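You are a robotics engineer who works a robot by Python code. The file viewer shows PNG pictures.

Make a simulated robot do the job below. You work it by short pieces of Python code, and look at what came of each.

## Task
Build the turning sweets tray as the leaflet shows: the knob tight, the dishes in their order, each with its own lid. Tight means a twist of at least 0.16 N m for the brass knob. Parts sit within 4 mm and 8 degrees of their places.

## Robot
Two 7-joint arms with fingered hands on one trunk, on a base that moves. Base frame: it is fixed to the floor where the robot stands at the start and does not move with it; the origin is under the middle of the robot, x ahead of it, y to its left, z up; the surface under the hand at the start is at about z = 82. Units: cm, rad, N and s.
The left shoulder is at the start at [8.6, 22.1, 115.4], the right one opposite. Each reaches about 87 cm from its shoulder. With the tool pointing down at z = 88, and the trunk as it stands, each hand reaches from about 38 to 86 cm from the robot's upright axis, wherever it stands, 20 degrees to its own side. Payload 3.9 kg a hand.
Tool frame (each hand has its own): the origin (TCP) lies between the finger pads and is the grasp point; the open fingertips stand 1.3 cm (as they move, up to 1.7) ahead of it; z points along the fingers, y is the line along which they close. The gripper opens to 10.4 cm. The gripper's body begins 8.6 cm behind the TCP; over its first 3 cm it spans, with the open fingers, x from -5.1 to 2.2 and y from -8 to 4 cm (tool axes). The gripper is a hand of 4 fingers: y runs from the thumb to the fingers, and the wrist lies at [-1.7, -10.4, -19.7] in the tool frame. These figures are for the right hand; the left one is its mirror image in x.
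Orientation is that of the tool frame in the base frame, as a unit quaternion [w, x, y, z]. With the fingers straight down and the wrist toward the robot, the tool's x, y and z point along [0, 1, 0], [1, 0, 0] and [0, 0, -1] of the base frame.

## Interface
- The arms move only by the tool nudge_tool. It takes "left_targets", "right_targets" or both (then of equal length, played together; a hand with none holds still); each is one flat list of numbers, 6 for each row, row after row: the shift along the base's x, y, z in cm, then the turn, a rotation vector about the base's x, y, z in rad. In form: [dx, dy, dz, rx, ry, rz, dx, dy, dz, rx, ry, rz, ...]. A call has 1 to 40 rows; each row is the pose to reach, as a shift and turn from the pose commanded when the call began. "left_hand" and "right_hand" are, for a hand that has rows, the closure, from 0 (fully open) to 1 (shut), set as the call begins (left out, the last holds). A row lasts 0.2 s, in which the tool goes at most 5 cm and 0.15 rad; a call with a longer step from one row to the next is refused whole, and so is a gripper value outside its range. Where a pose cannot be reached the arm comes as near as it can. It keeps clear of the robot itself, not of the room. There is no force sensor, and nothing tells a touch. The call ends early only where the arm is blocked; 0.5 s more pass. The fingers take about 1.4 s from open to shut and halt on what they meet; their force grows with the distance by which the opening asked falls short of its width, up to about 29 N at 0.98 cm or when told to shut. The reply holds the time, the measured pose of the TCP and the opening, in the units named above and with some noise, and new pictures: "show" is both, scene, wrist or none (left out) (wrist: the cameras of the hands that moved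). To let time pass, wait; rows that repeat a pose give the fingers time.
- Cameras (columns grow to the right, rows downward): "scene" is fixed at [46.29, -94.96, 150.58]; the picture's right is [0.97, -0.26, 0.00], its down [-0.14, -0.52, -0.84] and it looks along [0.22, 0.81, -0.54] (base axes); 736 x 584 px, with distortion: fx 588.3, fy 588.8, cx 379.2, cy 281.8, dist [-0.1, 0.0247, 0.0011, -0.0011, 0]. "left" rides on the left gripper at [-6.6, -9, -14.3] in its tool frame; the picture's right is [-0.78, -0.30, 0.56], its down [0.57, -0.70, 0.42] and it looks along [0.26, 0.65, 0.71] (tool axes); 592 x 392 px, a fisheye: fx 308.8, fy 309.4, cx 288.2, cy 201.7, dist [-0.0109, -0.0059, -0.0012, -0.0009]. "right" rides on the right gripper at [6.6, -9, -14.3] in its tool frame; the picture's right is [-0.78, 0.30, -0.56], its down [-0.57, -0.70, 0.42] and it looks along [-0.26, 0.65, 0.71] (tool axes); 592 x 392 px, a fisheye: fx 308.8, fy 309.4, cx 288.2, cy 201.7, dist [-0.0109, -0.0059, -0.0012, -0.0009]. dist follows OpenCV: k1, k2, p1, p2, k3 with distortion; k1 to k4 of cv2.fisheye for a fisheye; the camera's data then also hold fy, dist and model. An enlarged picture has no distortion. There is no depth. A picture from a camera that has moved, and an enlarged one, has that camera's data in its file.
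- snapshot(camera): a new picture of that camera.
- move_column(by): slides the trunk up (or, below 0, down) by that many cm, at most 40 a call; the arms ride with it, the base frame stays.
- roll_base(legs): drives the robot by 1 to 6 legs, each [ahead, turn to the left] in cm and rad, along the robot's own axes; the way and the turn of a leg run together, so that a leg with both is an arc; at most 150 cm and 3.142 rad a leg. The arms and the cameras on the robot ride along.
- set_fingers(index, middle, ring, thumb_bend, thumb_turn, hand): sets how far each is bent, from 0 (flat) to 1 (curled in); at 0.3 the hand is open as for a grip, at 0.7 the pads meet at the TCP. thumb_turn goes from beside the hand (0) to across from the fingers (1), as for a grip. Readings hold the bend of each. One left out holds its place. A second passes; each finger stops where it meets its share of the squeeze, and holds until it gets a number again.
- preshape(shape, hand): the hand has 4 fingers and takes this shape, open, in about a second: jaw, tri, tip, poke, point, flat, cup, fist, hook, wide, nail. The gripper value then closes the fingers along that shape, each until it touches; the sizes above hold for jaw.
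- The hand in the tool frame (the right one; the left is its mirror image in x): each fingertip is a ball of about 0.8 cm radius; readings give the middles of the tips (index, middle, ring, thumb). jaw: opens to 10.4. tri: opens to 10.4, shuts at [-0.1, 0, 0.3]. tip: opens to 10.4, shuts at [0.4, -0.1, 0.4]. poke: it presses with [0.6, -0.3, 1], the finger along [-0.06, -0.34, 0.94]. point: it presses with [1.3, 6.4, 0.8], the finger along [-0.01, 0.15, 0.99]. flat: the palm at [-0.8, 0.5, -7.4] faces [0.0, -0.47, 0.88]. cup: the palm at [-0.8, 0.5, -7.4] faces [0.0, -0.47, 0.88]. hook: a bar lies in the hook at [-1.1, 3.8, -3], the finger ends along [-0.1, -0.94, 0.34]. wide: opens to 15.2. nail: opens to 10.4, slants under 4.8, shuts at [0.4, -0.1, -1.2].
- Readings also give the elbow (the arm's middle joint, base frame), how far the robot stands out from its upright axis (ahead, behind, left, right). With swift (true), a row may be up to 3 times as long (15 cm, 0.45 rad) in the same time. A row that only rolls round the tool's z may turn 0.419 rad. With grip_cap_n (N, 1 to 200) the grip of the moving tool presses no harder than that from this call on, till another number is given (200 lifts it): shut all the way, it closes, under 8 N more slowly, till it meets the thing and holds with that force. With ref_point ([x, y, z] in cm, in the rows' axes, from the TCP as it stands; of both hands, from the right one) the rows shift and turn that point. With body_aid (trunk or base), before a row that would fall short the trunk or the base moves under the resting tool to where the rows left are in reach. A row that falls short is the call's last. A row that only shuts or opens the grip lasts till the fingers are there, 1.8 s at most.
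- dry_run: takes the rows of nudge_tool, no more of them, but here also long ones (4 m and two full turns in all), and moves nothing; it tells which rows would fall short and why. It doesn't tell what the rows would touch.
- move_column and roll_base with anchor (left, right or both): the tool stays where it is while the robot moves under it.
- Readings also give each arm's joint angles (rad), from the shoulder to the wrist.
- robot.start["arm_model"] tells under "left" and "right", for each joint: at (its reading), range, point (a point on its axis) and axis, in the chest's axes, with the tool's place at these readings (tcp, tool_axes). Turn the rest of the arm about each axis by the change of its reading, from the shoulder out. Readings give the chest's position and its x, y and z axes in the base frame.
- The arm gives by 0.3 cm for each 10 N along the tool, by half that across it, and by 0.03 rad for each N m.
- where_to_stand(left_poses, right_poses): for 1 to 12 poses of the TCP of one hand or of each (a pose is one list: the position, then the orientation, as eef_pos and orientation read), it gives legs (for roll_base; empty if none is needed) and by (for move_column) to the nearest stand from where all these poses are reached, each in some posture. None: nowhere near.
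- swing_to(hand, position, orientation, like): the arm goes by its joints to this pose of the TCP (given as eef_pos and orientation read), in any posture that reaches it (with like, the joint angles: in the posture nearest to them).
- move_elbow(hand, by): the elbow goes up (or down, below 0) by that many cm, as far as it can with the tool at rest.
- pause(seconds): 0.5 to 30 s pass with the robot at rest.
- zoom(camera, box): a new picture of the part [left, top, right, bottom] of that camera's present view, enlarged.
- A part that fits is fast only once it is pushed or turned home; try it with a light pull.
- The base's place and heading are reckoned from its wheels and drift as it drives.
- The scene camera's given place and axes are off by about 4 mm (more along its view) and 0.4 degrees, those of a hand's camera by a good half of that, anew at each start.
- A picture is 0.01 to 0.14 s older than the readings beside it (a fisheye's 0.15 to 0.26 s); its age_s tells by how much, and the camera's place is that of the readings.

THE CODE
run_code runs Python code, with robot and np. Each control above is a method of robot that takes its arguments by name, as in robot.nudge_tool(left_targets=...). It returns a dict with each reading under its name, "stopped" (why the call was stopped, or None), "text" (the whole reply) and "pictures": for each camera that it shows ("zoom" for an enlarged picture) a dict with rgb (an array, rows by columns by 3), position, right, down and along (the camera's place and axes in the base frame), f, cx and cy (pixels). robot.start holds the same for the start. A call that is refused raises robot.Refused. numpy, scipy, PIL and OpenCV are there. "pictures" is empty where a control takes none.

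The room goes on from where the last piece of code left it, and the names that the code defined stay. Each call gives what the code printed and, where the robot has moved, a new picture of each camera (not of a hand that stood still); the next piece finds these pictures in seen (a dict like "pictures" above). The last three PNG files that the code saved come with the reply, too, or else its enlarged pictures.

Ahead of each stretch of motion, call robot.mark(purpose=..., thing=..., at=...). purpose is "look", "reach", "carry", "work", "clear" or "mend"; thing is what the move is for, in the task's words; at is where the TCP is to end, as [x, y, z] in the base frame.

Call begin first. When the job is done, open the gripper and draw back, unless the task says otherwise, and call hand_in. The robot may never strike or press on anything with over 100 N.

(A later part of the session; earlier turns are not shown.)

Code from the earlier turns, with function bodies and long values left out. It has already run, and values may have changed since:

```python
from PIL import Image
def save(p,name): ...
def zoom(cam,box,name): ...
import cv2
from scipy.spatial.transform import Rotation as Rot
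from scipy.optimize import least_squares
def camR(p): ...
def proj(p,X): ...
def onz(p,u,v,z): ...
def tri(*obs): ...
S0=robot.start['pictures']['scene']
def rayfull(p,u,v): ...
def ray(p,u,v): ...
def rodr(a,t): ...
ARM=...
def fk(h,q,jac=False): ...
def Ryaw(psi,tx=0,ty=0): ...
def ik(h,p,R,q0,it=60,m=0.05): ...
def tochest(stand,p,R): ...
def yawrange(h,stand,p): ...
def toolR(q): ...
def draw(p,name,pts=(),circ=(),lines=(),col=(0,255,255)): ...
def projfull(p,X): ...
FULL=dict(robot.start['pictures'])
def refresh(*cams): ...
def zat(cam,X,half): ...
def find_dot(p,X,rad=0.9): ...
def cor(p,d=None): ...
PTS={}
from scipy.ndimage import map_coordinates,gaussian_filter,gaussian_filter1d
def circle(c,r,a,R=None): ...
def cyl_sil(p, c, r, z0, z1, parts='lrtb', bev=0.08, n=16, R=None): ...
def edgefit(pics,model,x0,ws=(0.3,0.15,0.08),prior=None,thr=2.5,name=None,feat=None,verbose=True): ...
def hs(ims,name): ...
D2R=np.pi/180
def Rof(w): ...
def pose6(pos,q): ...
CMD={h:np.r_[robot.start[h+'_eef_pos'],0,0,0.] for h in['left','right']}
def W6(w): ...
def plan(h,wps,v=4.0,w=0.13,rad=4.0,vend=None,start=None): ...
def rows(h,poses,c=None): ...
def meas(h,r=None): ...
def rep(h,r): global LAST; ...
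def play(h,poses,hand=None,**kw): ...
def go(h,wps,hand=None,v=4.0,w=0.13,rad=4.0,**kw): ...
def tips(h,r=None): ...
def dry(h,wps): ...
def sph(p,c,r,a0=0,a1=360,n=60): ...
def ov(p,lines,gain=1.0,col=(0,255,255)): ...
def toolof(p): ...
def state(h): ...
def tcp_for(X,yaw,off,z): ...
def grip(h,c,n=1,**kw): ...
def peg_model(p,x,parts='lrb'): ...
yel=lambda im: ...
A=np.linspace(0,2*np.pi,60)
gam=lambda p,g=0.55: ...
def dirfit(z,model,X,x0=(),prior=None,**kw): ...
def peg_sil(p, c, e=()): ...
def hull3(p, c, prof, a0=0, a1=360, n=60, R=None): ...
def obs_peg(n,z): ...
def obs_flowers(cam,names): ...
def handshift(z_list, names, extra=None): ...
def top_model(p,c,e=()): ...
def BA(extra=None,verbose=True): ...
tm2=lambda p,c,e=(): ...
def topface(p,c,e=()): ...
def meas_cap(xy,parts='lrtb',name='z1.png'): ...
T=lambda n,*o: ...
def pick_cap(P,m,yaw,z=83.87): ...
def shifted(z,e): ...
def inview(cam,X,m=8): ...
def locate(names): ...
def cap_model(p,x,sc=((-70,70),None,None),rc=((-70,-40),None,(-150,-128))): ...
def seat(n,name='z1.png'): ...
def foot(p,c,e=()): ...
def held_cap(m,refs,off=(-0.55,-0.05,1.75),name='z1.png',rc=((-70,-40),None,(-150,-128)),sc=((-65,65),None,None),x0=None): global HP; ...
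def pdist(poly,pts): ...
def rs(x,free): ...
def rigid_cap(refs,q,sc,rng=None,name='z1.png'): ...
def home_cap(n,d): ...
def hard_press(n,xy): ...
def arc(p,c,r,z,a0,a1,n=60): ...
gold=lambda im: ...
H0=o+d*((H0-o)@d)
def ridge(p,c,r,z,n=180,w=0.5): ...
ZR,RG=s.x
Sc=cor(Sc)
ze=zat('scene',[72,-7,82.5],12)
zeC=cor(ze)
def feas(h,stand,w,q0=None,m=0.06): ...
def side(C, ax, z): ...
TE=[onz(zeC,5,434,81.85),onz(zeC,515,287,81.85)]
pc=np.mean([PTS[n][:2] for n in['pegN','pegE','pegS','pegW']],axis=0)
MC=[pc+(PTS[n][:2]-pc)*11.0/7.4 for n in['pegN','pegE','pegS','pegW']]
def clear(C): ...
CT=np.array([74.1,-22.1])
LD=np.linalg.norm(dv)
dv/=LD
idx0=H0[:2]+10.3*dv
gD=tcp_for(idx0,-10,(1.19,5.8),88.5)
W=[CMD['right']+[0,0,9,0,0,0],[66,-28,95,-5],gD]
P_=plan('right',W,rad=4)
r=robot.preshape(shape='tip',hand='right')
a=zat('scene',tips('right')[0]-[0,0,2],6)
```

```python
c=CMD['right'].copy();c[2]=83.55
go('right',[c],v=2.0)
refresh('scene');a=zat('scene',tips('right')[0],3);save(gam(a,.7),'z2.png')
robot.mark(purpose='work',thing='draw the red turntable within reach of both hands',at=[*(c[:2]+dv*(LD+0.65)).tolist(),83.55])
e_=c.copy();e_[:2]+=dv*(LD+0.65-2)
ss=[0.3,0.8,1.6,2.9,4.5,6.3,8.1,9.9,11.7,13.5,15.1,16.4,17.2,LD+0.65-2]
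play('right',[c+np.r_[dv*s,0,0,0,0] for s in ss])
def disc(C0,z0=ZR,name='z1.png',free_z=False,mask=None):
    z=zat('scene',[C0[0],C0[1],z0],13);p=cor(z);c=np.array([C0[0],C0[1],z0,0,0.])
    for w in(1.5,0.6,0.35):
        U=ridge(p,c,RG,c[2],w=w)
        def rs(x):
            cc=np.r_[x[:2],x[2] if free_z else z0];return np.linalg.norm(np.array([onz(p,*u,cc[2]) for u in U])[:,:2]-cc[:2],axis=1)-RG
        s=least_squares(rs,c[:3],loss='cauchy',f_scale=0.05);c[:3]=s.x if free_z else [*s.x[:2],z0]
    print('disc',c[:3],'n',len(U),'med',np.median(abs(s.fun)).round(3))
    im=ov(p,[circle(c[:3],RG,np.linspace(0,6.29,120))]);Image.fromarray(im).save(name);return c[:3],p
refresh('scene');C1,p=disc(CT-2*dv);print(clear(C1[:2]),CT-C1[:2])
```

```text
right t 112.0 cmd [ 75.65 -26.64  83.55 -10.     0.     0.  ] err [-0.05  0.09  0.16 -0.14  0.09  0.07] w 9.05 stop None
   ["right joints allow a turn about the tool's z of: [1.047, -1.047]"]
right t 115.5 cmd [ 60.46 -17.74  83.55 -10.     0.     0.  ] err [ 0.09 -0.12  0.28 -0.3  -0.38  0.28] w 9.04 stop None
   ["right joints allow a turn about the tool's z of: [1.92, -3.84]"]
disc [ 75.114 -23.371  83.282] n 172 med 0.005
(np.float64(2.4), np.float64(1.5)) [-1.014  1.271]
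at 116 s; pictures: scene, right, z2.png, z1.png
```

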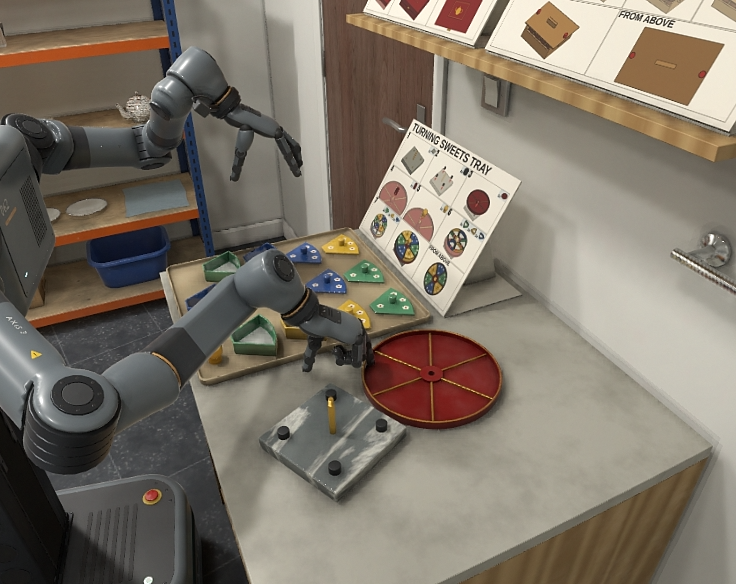

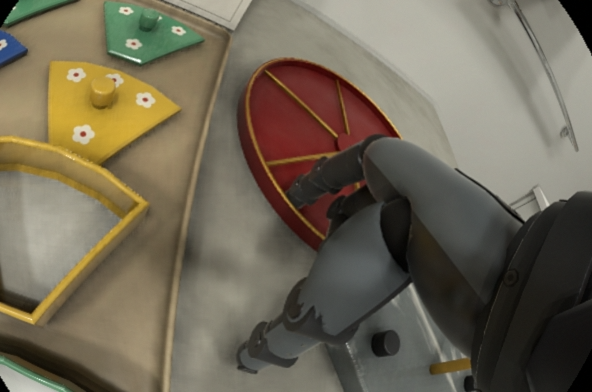

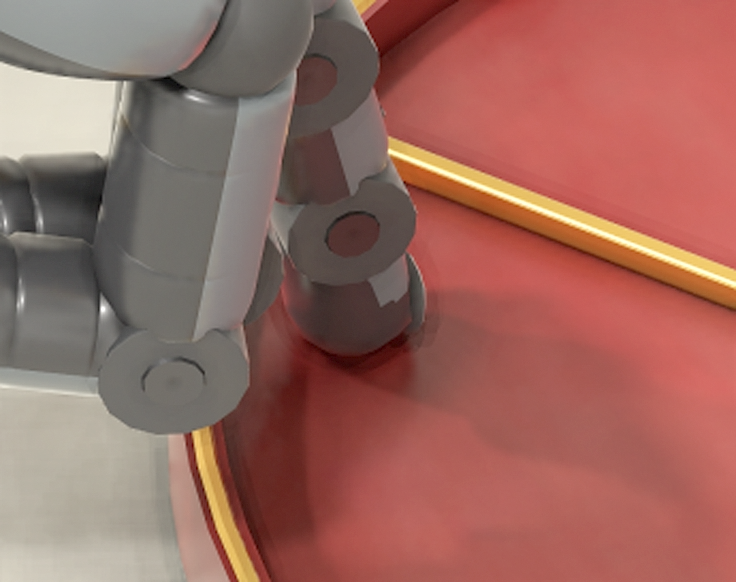

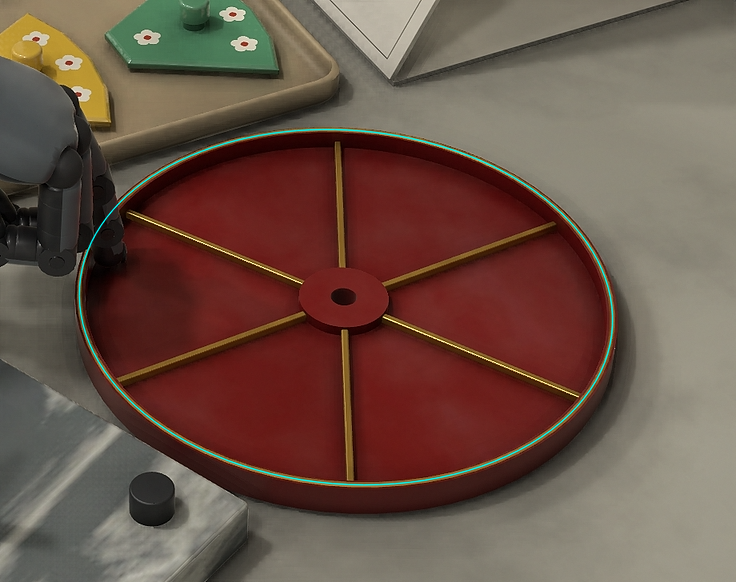

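```python
TIPC={'right':(np.array([1.19,5.81,0.65]),np.array([0.02,-5.95,0.45])),'left':(np.array([-1.21,5.85,0.62]),np.array([-0.02,-6.0,0.43]))}
def sidepose(h,C,ax,zb,gap,roll):
    s=1 if h=='left' else -1;a=(ax if s==1 else ax-180)*D2R;u=np.array([np.cos(a),np.sin(a)]);t=np.array([-u[1],u[0]])
    def rs(x):
        w=np.r_[x,roll*(-s)];R=Rof(w);I=x[:3]+R@TIPC[h][0];T=x[:3]+R@TIPC[h][1]
        return [np.linalg.norm(I[:2]-C[:2])-12.03-0.75,np.linalg.norm(T[:2]-C[:2])-12.03-0.85,((I+T)[:2]/2-C[:2])@t,I[2]-0.75-zb,T[2]-0.85-zb]
    x=least_squares(rs,[*(np.array(C[:2])+11.5*u),zb+1.3,ax-90,0]).x
    w=np.r_[x,roll*(-s)];w[:2]+=gap*u;return w
AX=100;ROLL={'left':16,'right':12}
for h in['left','right']:
    w=sidepose(h,C1,AX,82.0,0,ROLL[h]);print(h,w,'wrist',w[:3]+Rof(w)@np.array([1.7 if h=='left' else -1.7,-10.4,-19.7]))
    d=np.r_[PTS['post'][:2]-C1[:2],0,0,0,0];up=np.array([0,0,1.,0,0,0])
    wo=sidepose(h,C1,AX,82.0,1.0,ROLL[h]);wi=sidepose(h,C1,AX,82.0,-0.7,ROLL[h])
    pre=[[62,0,99,8]] if h=='left' else [CMD['right']+[0,0,6,0,0,0],[72,-29,91,0]]
    dry(h,pre+[wo+5*up,wo,wi,wi+10*up,wi+10*up+d,wi+3*up+d])
    q,e=feas(h,(0,0,0,114.8),wo);print(q,e)
```

```text
left [ 73.026 -11.447  83.133  15.388   1.202 -16.   ] wrist [ 61.507  -7.26  101.813]
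[ 53.918 -21.927  86.133  15.388   1.202 -16.   ] left hand would fall short: row 12, 17, 18, 19, 20, 21, 22 (row 12: the arm would meet the other arm; short by 1.5 cm and 0.0 rad; the last pose is in reach with the trunk moved by 15.0 cm; with body_aid the robot looks for a place from which the rows are in reach)
[ 1.14   0.064 -1.047  0.849  0.462 -1.045  1.464] 0.0042210288747101775
right [ 77.225 -35.283  83.211   4.711   0.725  12.   ] wrist [ 67.579 -41.87  102.256]
[ 57.874 -44.383  86.211   4.711   0.725  12.   ] every row is in reach
[ 1.06   0.674 -0.655  0.577  1.329 -0.902 -0.136] 0.014958182775465954
at 118 s; pictures: scene
```

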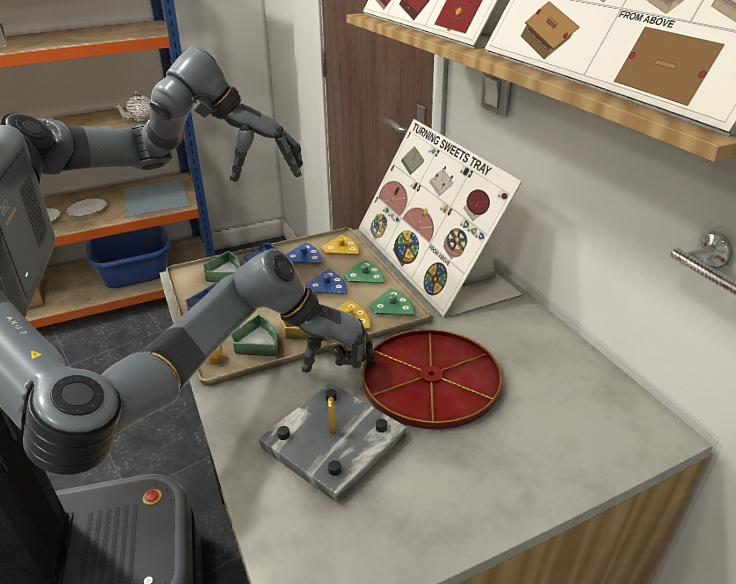

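```python
def resamp(h,P,n):
    P=np.vstack([CMD[h],P]);s=np.linspace(0,len(P)-1,n+1)[1:];return np.array([np.interp(s,np.arange(len(P)),P[:,j]) for j in range(6)]).T
def play2(PL,PR,lh=None,rh=None,dryrun=False,**kw):
    PL=np.array([W6(p) for p in PL]);PR=np.array([W6(p) for p in PR]);a=dict(left_targets=rows('left',PL),right_targets=rows('right',PR))
    if dryrun:print(robot.dry_run(**a)['text']);return
    if lh is not None:a['left_hand']=lh
    if rh is not None:a['right_hand']=rh
    r=robot.nudge_tool(**a,**kw);CMD['left']=PL[-1].copy();CMD['right']=PR[-1].copy();rep('left',r);rep('right',r)
    if r['stopped']:raise RuntimeError('stopped: '+str(r['stopped']))
    return r
AX=96;ROLL={'left':16,'right':10};up=np.array([0,0,1.,0,0,0]);d6=np.r_[PTS['post'][:2]-C1[:2],0,0,0,0]
WO={h:sidepose(h,C1,AX,82.0,1.0,ROLL[h]) for h in ROLL};WI={h:sidepose(h,C1,AX,82.0,-0.7,ROLL[h]) for h in ROLL}
print(WO)
tail=lambda h:[WO[h],WI[h],WI[h]+10*up,WI[h]+10*up+d6,WI[h]+3*up+d6]
PL=plan('left',[[60,5,102,5],[70,-8,92,12,1,-12],WO['left']+4*up]);PR=plan('right',[CMD['right']+[0.3,-0.2,5,0,0,0],[72,-29,90,0,0,5],WO['right']+4*up]);n=max(len(PL),len(PR));print(len(PL),len(PR))
PL=resamp('left',PL,n);PR=resamp('right',PR,n)
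play2(list(PL)+tail('left'),list(PR)+tail('right'),dryrun=True)
```

```text
{'left': array([ 73.758, -10.336,  83.133,  11.388,   1.202, -16.   ]), 'right': array([ 76.492, -36.381,  83.236,   0.737,   0.52 ,  10.   ])}
12 10
every row is in reach
left fingertips at the last pose, as now bent (base frame): [[60.7, -21.8, 86.0], [60.3, -19.7, 85.3], [59.9, -17.3, 85.0], [48.8, -22.9, 86.1]]
right fingertips at the last pose, as now bent (base frame): [[61.8, -43.3, 85.9], [56.8, -46.4, 90.6], [56.4, -48.4, 91.1], [50.9, -44.5, 86.2]]
at 120 s; pictures: scene
```

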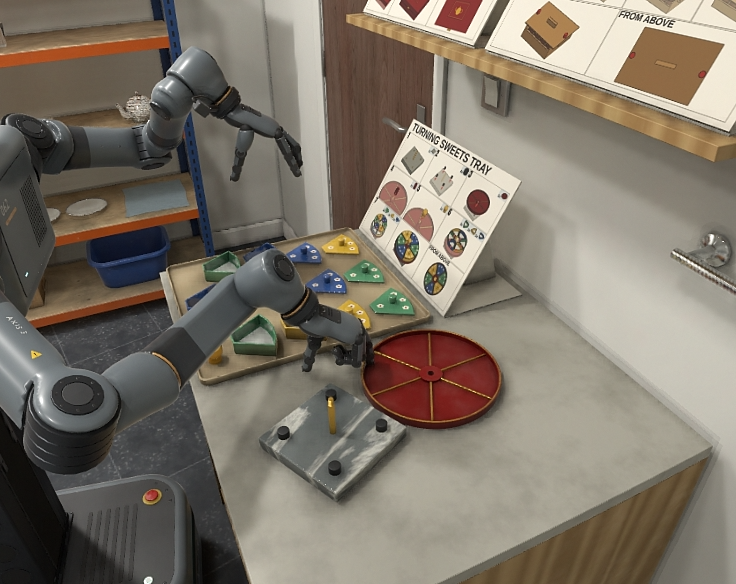

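```python
robot.mark(purpose='reach',thing='red turntable, between both hands',at=WO['right'][:3].round(1).tolist())
r=robot.preshape(shape='tip',hand='left');rep('left',r);print(r['left_fingertips'])
PL=plan('left',[[60,5,102,5],[70,-8,92,10,1,-12],WO['left']+3*up]);PR=plan('right',[CMD['right']+[0.3,-0.2,5,0,0,0],[72,-29,90,0,0,5],WO['right']+3*up]);n=max(len(PL),len(PR))
PL=resamp('left',PL,n);PR=resamp('right',PR,n)
r=play2(list(PL)+[PL[-1]],list(PR)+[PR[-1]])
print(r['left_fingertips'],r['right_fingertips'],r['left_elbow'],r['right_elbow'],r['chest position'])
refresh('scene','left','right');C1,p=disc(C1)
def tipc(h):
    m=meas(h);R=Rof(m);return [m[:3]+R@t for t in TIPC[h]]
a=zat('scene',np.mean(tipc('left'),0)-[0,0,1.5],8);b=zat('scene',np.mean(tipc('right'),0)-[0,0,1.5],8)
hs([ov(gam(cor(f),.7),[sph(cor(f),t,rr) for h in ROLL for t,rr in zip(tipc(h),(.75,.85))]) for f in(a,b)],'z2.png')
```

```text
left t 121.0 cmd [ 53.25  13.97 107.62   0.     0.     0.  ] err [-0.12 -0.07 -0.05 -0.16  0.    0.  ] w 9.82 stop None
[[-1.21, 5.79, 0.32], [1.12, -0.28, -4.05], [2.96, -0.81, -4.71], [-0.02, -6.02, 0.05]]
left t 124.2 cmd [ 73.76 -10.34  86.13  11.39   1.2  -16.  ] err [-0.08 -0.    0.07 -0.24 -0.23  0.17] w 9.83 stop None
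   ["left joints allow a turn about the tool's z of: [0.873, -0.349]", "right joints allow a turn about the tool's z of: [1.222, -0.349]"]
right t 124.2 cmd [ 76.49 -36.38  86.24   0.74   0.52  10.  ] err [-0.01  0.16 -0.08 -0.09 -0.01 -0.01] w 9.46 stop None
   ["left joints allow a turn about the tool's z of: [0.873, -0.349]", "right joints allow a turn about the tool's z of: [1.222, -0.349]"]
[[-1.21, 5.79, 0.32], [1.06, -0.49, -4.66], [2.94, -0.72, -5.38], [-0.02, -6.02, 0.05]] [[1.23, 5.52, 0.37], [-1.09, -0.24, -4.57], [-2.94, -0.65, -5.37], [0.15, -6.05, 0.1]] [35.6, 17.16, 105.53] [31.31, -38.75, 107.81] [0.12, -0.08, 114.7]
disc [ 74.638 -23.155  83.282] n 98 med 0.007
at 127 s; pictures: scene, right, left, z1.png, z2.png
```

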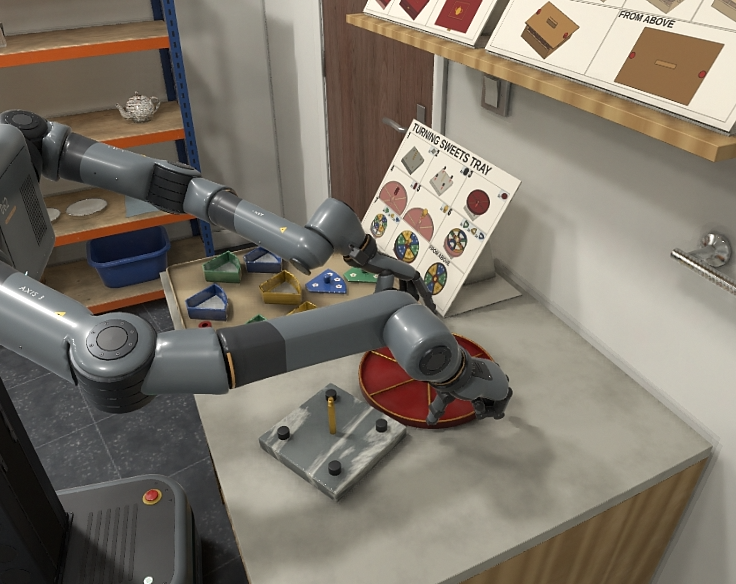

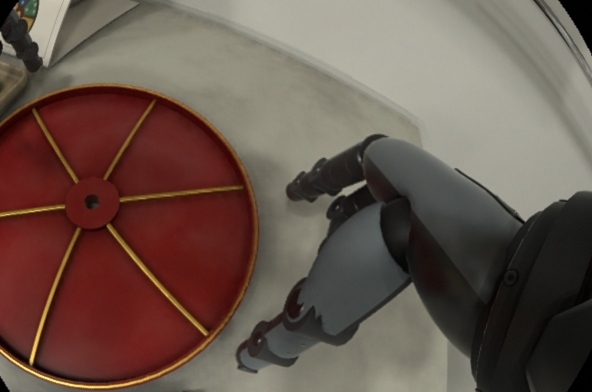

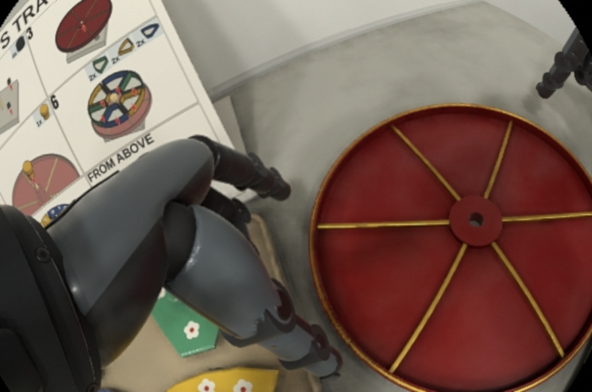

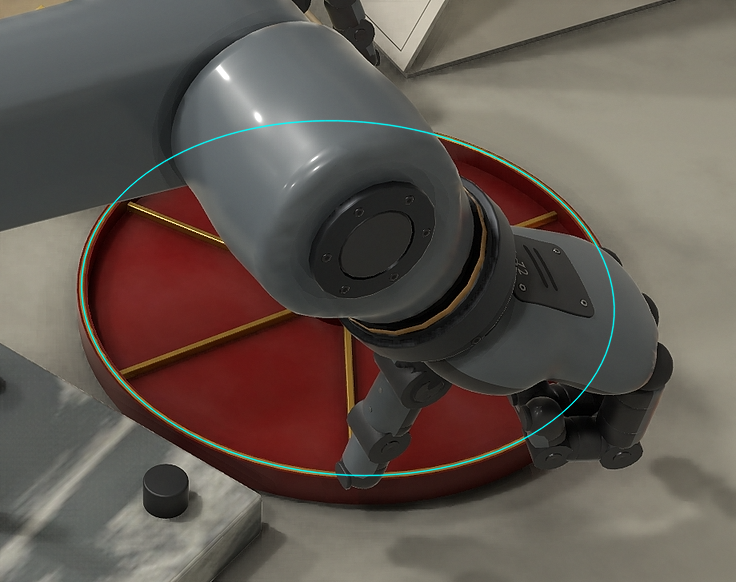

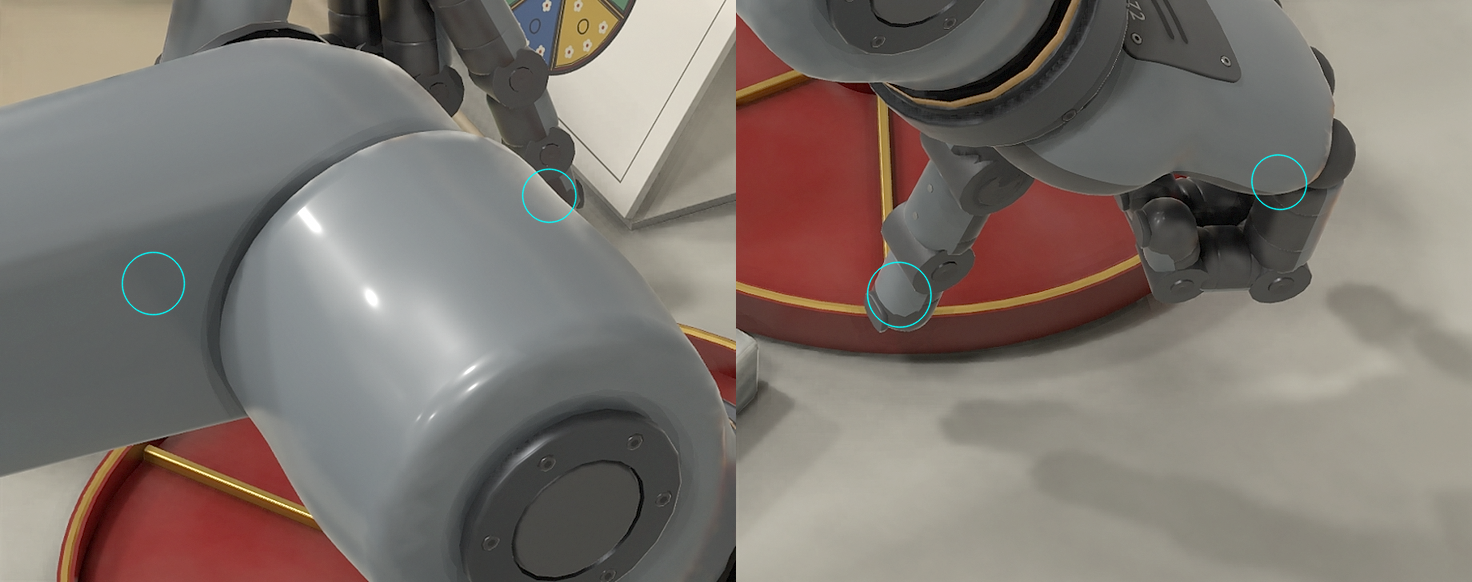

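```python
def hole(cam,X,name=None):
    z=zat(cam,X,3)
    u,y=dirfit(z,lambda p,c,e:[circle(c,0.58,A),circle(c,2.02,np.arctan2(*(np.array(p['position'])-c)[1::-1])+np.linspace(1.8,4.5,40))],X,ws=(0.45,0.2,0.08),name=name,verbose=False,thr=2);return z,u
Xh=np.r_[C1[:2],82.82]
for h in ROLL:
    z,u=hole(h,Xh,'z1.png' if h=='left' else 'z2.png');print(h,onz(cor(z),*u,82.82)-Xh)
SP_=lambda g:{h:sidepose(h,C1,AX,82.0,g,ROLL[h]) for h in ROLL}
seq=[(0.8,2.0),(0.7,0.8),(0.6,0.15),(0.3,0),(0.0,0),(-0.3,0),(-0.55,0),(-0.55,0)]
PP={h:[SP_(g)[h]+z*up for g,z in seq] for h in ROLL}
r=play2(PP['left'],PP['right']);print(r['left_fingertips'],r['right_fingertips'])
refresh('scene','left','right');C2,p=disc(C1,name='z3.png')
```

```text
left [0.117 0.01  0.   ]
right [0.015 0.15  0.   ]
left t 132.1 cmd [ 73.45 -11.66  83.13  11.39   1.2  -16.  ] err [ 0.01  0.2   0.01  0.17  0.1  -0.05] w 9.82 stop None
   ["left joints allow a turn about the tool's z of: [0.873, -0.349]", "right joints allow a turn about the tool's z of: [1.222, -0.349]"]
right t 132.1 cmd [ 75.85 -34.62  83.24   0.74   0.52  10.  ] err [-0.12 -0.11 -0.01 -0.33  0.01 -0.18] w 9.59 stop None
   ["left joints allow a turn about the tool's z of: [0.873, -0.349]", "right joints allow a turn about the tool's z of: [1.222, -0.349]"]
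[[-1.21, 5.79, 0.32], [1.06, -0.49, -4.66], [2.94, -0.72, -5.38], [0.07, -6.15, 0.16]] [[1.24, 5.88, 0.32], [-1.09, -0.24, -4.57], [-2.94, -0.65, -5.37], [-0.09, -5.97, 0.1]]
disc [ 74.648 -23.163  83.282] n 111 med 0.007
at 132 s; pictures: scene, right, left, z1.png, z2.png, z3.png
```

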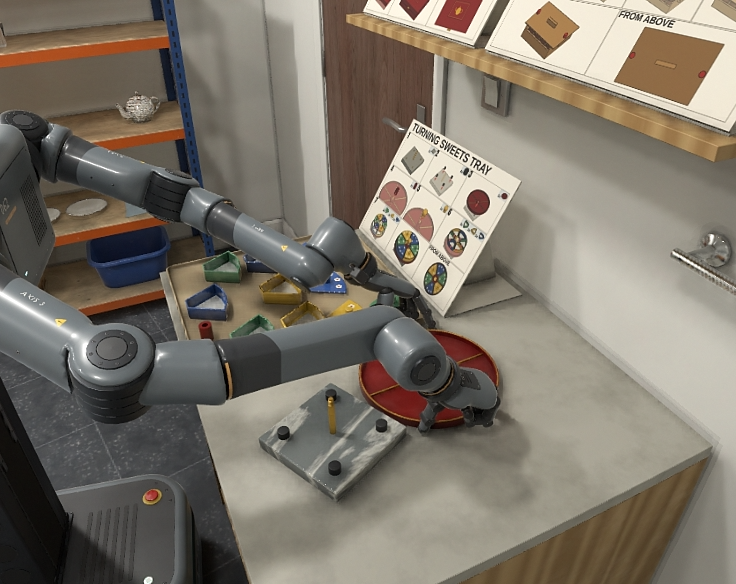

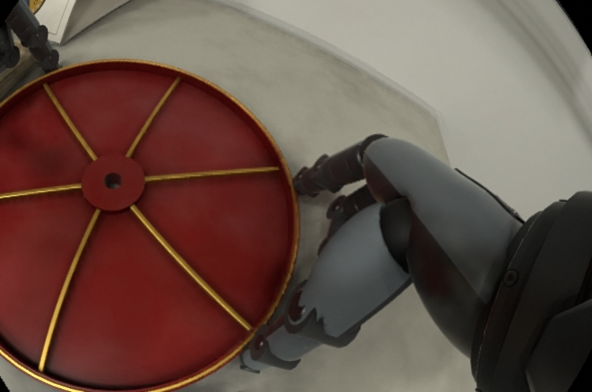

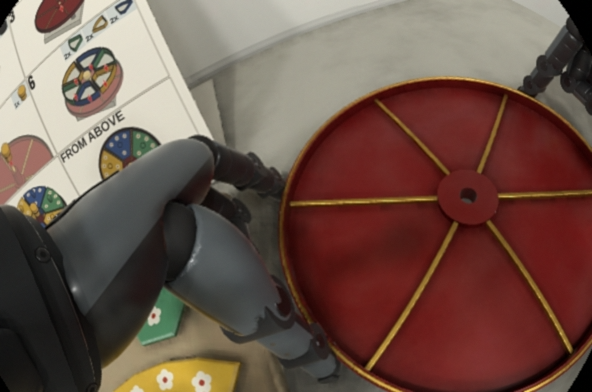

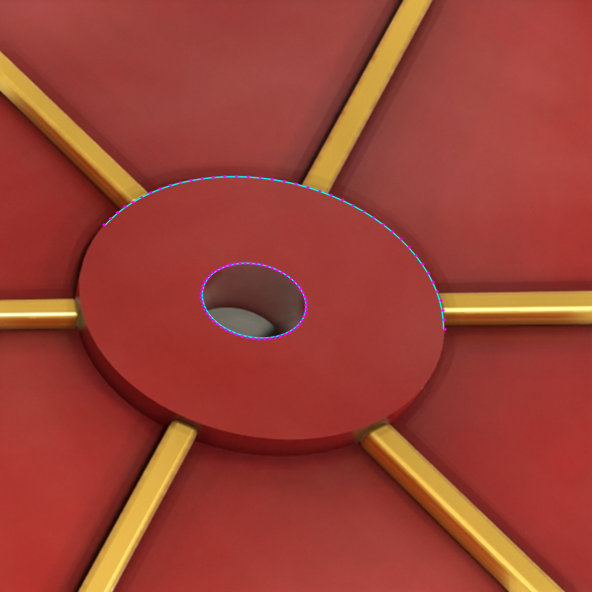

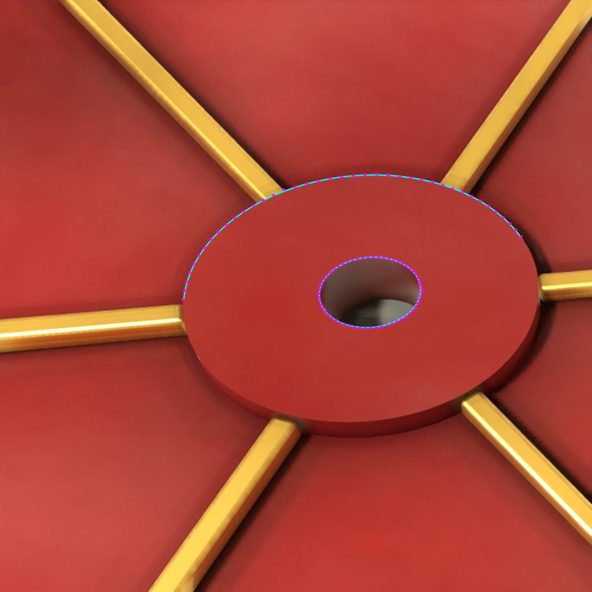

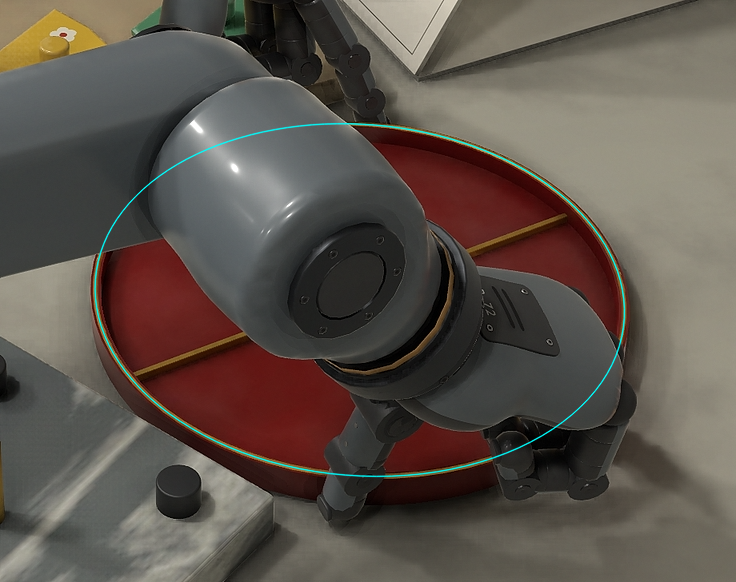

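```python
robot.mark(purpose='carry',thing='red turntable onto the post',at=(SP_(-0.7)['right'][:3]+np.r_[PTS['post'][:2]-C1[:2],3.2]).round(1).tolist())
PP={h:[SP_(-0.75)[h]+z*up for z in(0,0.25,0.8,1.5,2.0,2.0)] for h in ROLL}
r=play2(PP['left'],PP['right']);print(r['left_fingertips'],r['right_fingertips'])
refresh('scene','left','right')
Xh=np.r_[C1[:2],84.8];oo=[hole(h,Xh) for h in ROLL];print('hole',tri(*[(cor(z),*u) for z,u in oo]))
C2,p=disc(C1,ZR+2,name='z3.png',free_z=True)
ims=[]
for h in ROLL:
    for t in tipc(h):ims.append(cv2.resize(gam(zat(h,t,2.5),.6)['rgb'],(400,400)))
hs(ims,'z1.png')
a=zat('scene',tipc('right')[1],3);save(gam(a,.6),'z2.png')
```

```text
left t 134.5 cmd [ 73.47 -11.86  85.13  11.39   1.2  -16.  ] err [ 0.05  0.48 -0.38  0.33  0.25  0.29] w 9.16 stop None
   ["left joints allow a turn about the tool's z of: [0.873, -0.349]", "right joints allow a turn about the tool's z of: [1.222, -0.349]"]
right t 134.5 cmd [ 75.83 -34.43  85.24   0.74   0.52  10.  ] err [-0.04 -0.25 -0.27 -0.01 -0.01 -0.34] w 8.73 stop None
   ["left joints allow a turn about the tool's z of: [0.873, -0.349]", "right joints allow a turn about the tool's z of: [1.222, -0.349]"]
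[[-1.12, 5.11, 0.52], [1.06, -0.49, -4.66], [2.94, -0.72, -5.38], [0.0, -6.02, 0.05]] [[1.19, 5.53, 0.32], [-1.09, -0.24, -4.57], [-2.94, -0.65, -5.37], [-0.03, -5.88, 0.11]]
hole (array([ 74.321, -23.129,  84.501]), [0.049, 0.049])
disc [ 74.577 -22.603  84.318] n 108 med 0.042
at 139 s; pictures: scene, right, left, z3.png, z1.png, z2.png
```

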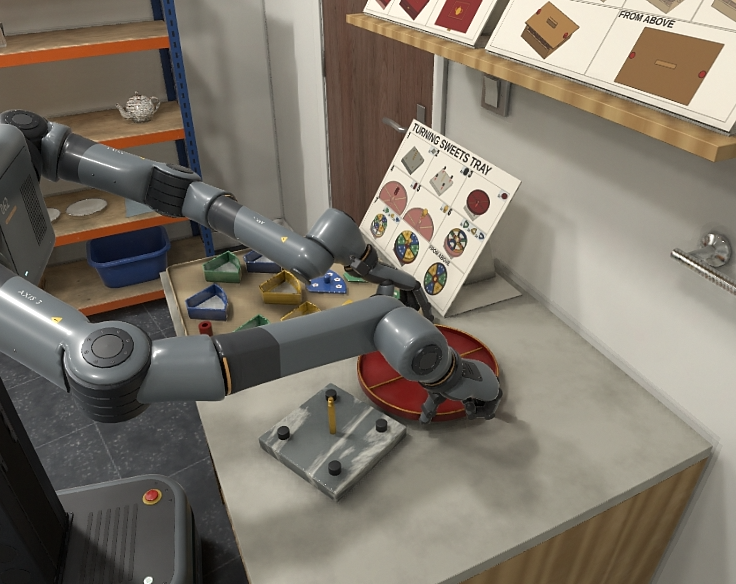

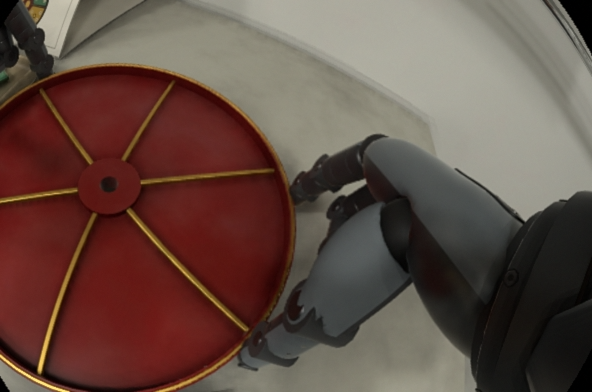

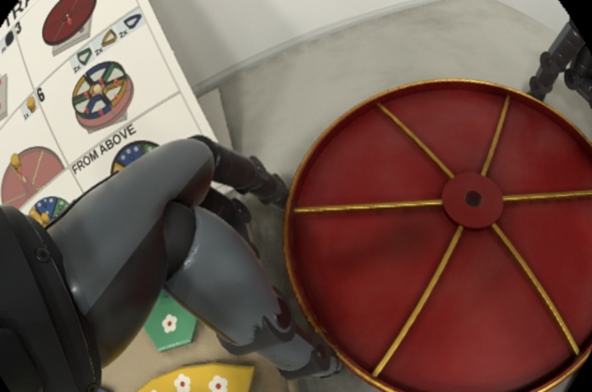

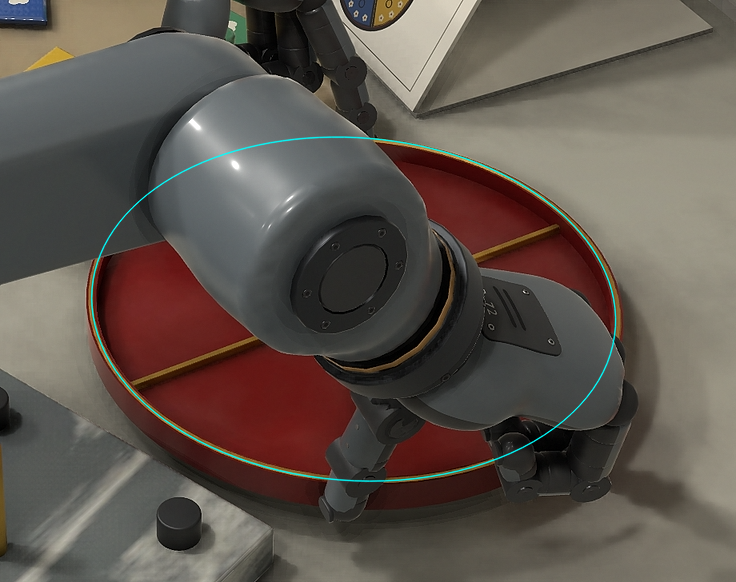

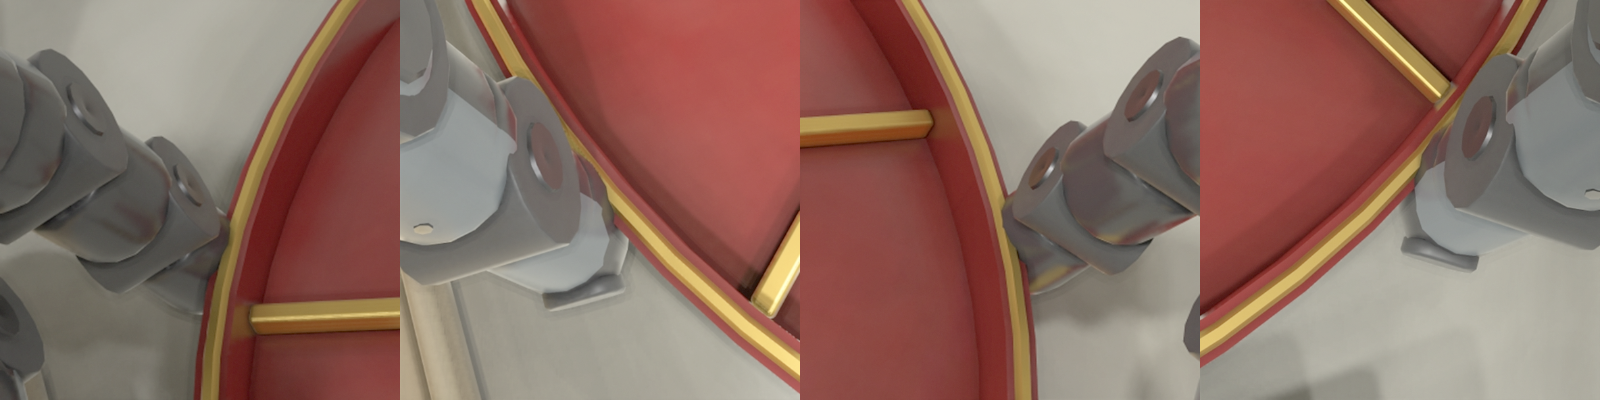

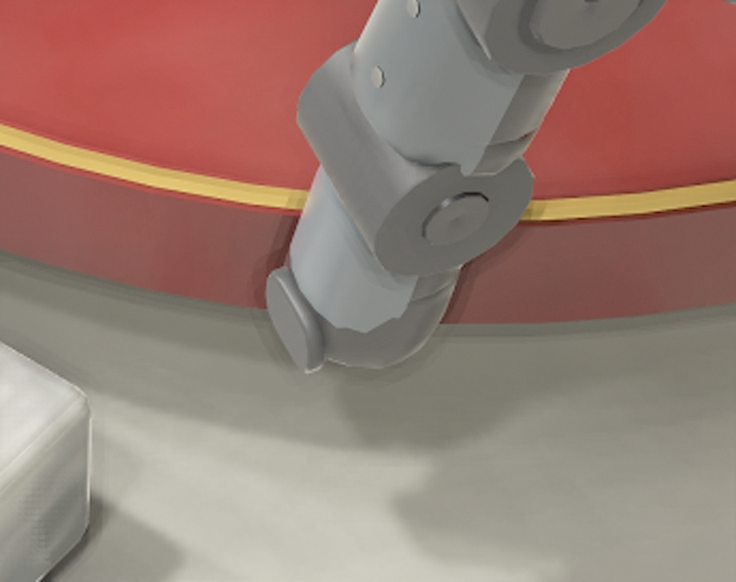

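```python
r=robot.pause(seconds=0.5);rep('left',r);rep('right',r);print(r['left_fingertips'],r['right_fingertips'],r['left_bend'],r['right_bend'])
refresh('scene','left','right')
def projany(p,X):return projfull(p,X.reshape(-1,3)).reshape(*X.shape[:-1],2) if p.get('dist') is not None and np.any(p['dist']) else proj(p,X)
def ridge3(p,c,R,w,n=180):
    a=np.linspace(0,2*np.pi,n,endpoint=False);rr=RG+np.linspace(-w,w,41);P=np.stack([rr[None]*np.cos(a)[:,None],rr[None]*np.sin(a)[:,None],np.zeros((n,41))],-1)@R.T+c
    u=projany(p,P);im=p['rgb'].astype(float);f=np.clip(im[...,1]-im[...,2]-14,0,None)
    g=map_coordinates(f,[u[...,1],u[...,0]],order=1);g=np.clip(g-0.5*g.max(1,keepdims=True),0,None)*(g.max(1,keepdims=True)>14)
    ok=(g.sum(1)>0)&((g>0).sum(1)*2*w/40<0.55)&(g[:,0]==0)&(g[:,-1]==0);return ((u*g[...,None]).sum(1)/(g.sum(1)[:,None]+1e-9))[ok]
def disc3(c0,pics,holes=(),t0=(0,0),ws=(1.0,0.6,0.4),wt=None):
    x=np.r_[c0,t0].astype(float)
    for w in ws:
        R=Rot.from_rotvec([x[3],x[4],0]).as_matrix();rays=[]
        for p in pics:
            U=ridge3(p,x[:3],R,w);rays.append((np.array(p['position']),np.array([ray(p,*u)[1] for u in U]).reshape(-1,3)))
        def rs(x):
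            n=Rot.from_rotvec([x[3],x[4],0]).as_matrix()[:,2];r=[]
            for k,(o,D) in enumerate(rays):
                if len(D):P=o+D*(((x[:3]-o)@n)/(D@n))[:,None];r.append((np.linalg.norm(P-x[:3],axis=1)-RG)*(1 if wt is None else wt[k]))
            for z,u in holes:
                o,d=ray(cor(z),*u);r.append(np.cross(x[:3]-(ZR-82.82)*n-o,d)*0.7)
            return np.concatenate(r)
        s=least_squares(rs,x,loss='cauchy',f_scale=0.05);x=s.x
    n=Rot.from_rotvec([x[3],x[4],0]).as_matrix()[:,2]
    print('ring',x[:3],'normal',n,'n',[len(d) for o,d in rays],'med',np.median(abs(s.fun)).round(3),'hole bottom',x[:3]-1.46*n);return x
def fullc(h):p=dict(FULL[h]);p['cam']=h;return cor(p)
zz=cor(zat('scene',[74.4,-23.1,85],13))
for pics in([zz],[fullc('left')],[fullc('right')]):x=disc3([74.3,-23.1,84.95],pics)
oo=[hole(h,[74.3,-23.1,84.5]) for h in ROLL];print('hole',tri(*[(cor(z),*u) for z,u in oo]))
```

```text
left t 141.1 cmd [ 73.47 -11.86  85.13  11.39   1.2  -16.  ] err [ 0.02  0.52 -0.36  0.08  0.21  0.3 ] w 8.78 stop None
right t 141.1 cmd [ 75.83 -34.43  85.24   0.74   0.52  10.  ] err [-0.05 -0.44 -0.36 -0.49  0.11 -0.26] w 8.99 stop None
[[-1.12, 5.11, 0.52], [1.06, -0.49, -4.66], [2.94, -0.72, -5.38], [0.01, -5.87, 0.03]] [[1.22, 5.14, 0.51], [-1.09, -0.24, -4.57], [-2.94, -0.65, -5.37], [-0.03, -5.88, 0.11]] [0.36, 0.93, 0.95, 0.4, 0.98] [0.36, 0.93, 0.95, 0.37, 0.98]
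ring [ 74.415 -23.199  84.798] normal [0.012 0.01  1.   ] n [105] med 0.005 hole bottom [ 74.397 -23.214  83.339]
ring [ 74.367 -23.087  85.143] normal [0.016 0.005 1.   ] n [115] med 0.008 hole bottom [ 74.344 -23.094  83.683]
ring [ 74.364 -23.117  85.038] normal [0.013 0.006 1.   ] n [113] med 0.007 hole bottom [ 74.344 -23.126  83.578]
hole (array([ 74.373, -23.121,  84.621]), [0.006, 0.006])
at 142 s; pictures: scene, 536_zoom.png, 537_zoom.png, 538_zoom.png
```

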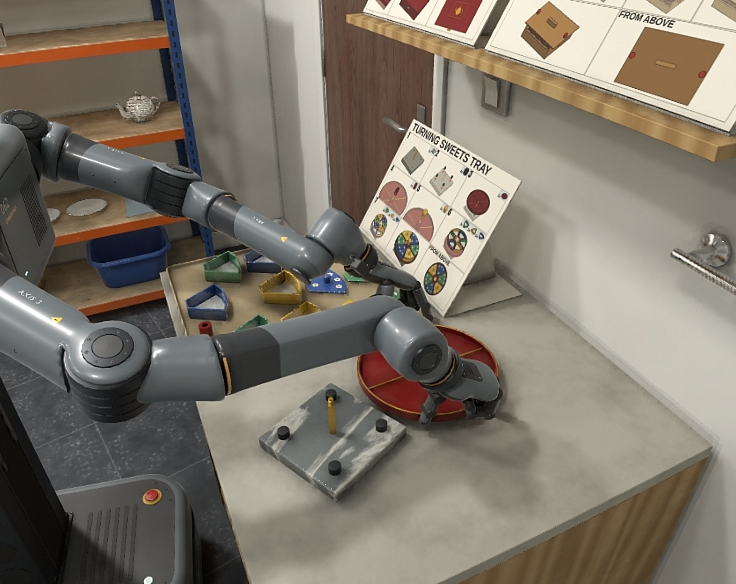

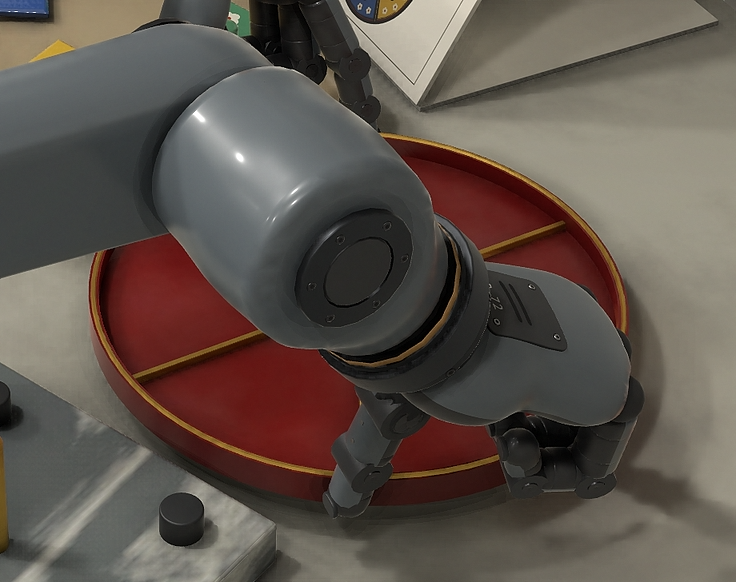

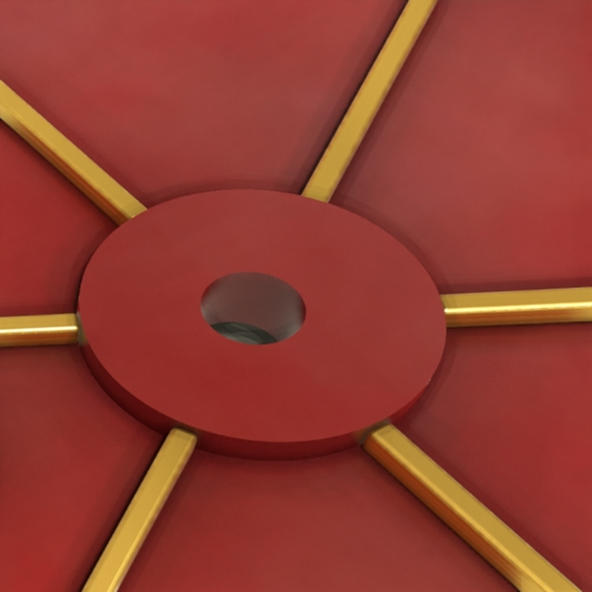

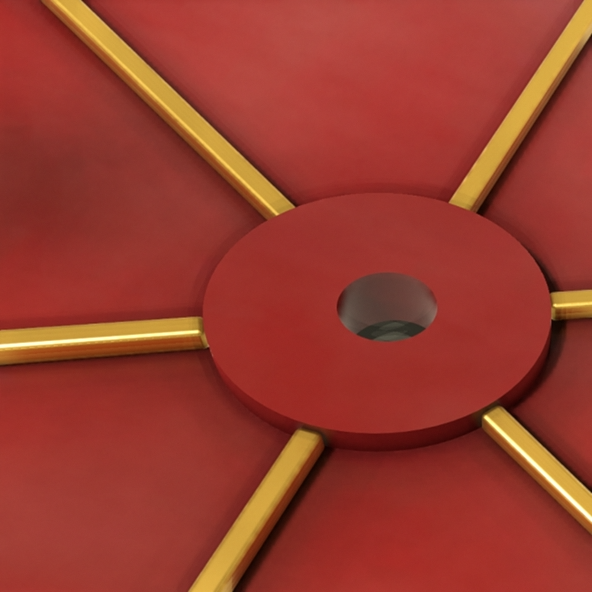

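```python
zref=(meas('left')[2]+meas('right')[2])/2;print(zref)
D=np.r_[PTS['post'][:2]-[74.39,-23.17],0]
def both(wps,v=2.5,rad=3,hold=0,**kw):
    Pth=plan('left',[list(w)+[0] for w in wps],v=v,rad=rad,start=[0,0,0,0]);Pth=np.vstack([Pth]+[Pth[-1]]*hold)
    return play2([CMD['left']+p for p in Pth],[CMD['right']+p for p in Pth],**kw)
r=both([[0,0,5],[-3,-1.6,9.5],D*0.85+[0,0,9.3],D+[0,0,8.1]],hold=2);print(r['left_fingertips'],r['right_fingertips'])
refresh('scene','left','right')
zexp=84.8+(meas('left')[2]+meas('right')[2])/2-zref;print('ring z by readings',zexp)
X0=np.r_[PTS['post'][:2],zexp]
zz=cor(zat('scene',X0,13));save(zz,'z1.png')
for pics in([zz],[fullc('left')],[fullc('right')]):x=disc3(X0,pics)
oo=[hole(h,X0-[0,0,.3]) for h in ROLL];print('hole',tri(*[(cor(z),*u) for z,u in oo]),'post',PTS['post'])
hs([gam(z,.7) for z,u in oo],'z2.png')
```

```text
84.82499999999999
left t 147.6 cmd [ 54.96 -21.85  93.23  11.39   1.2  -16.  ] err [ 0.01  0.36 -0.33  0.08  0.21  0.3 ] w 8.73 stop None
   ["left joints allow a turn about the tool's z of: [2.618, -0.698]", "right joints allow a turn about the tool's z of: [2.967, -1.745]"]
right t 147.6 cmd [ 57.33 -44.42  93.34   0.74   0.52  10.  ] err [ 0.06 -0.65  0.21 -0.33  0.01 -0.18] w 8.94 stop None
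   ["left joints allow a turn about the tool's z of: [2.618, -0.698]", "right joints allow a turn about the tool's z of: [2.967, -1.745]"]
[[-1.19, 5.2, 0.34], [1.06, -0.49, -4.66], [2.94, -0.72, -5.38], [-0.15, -5.9, 0.07]] [[1.06, 5.06, 0.49], [-1.09, -0.24, -4.57], [-2.94, -0.65, -5.37], [-0.03, -5.88, 0.11]]
ring z by readings 93.19999999999999
ring [ 55.875 -33.345  93.141] normal [0.012 0.019 1.   ] n [106] med 0.006 hole bottom [ 55.857 -33.374  91.682]
ring [ 55.91  -33.265  93.412] normal [0.012 0.015 1.   ] n [114] med 0.007 hole bottom [ 55.892 -33.288  91.952]
ring [ 55.848 -33.084  93.299] normal [0.01  0.015 1.   ] n [107] med 0.006 hole bottom [ 55.833 -33.106  91.839]
hole (array([ 55.773, -33.226,  93.052]), [0.035, 0.035]) post [ 55.884 -33.16   90.763]
at 149 s; pictures: scene, right, left, z1.png, z2.png
```

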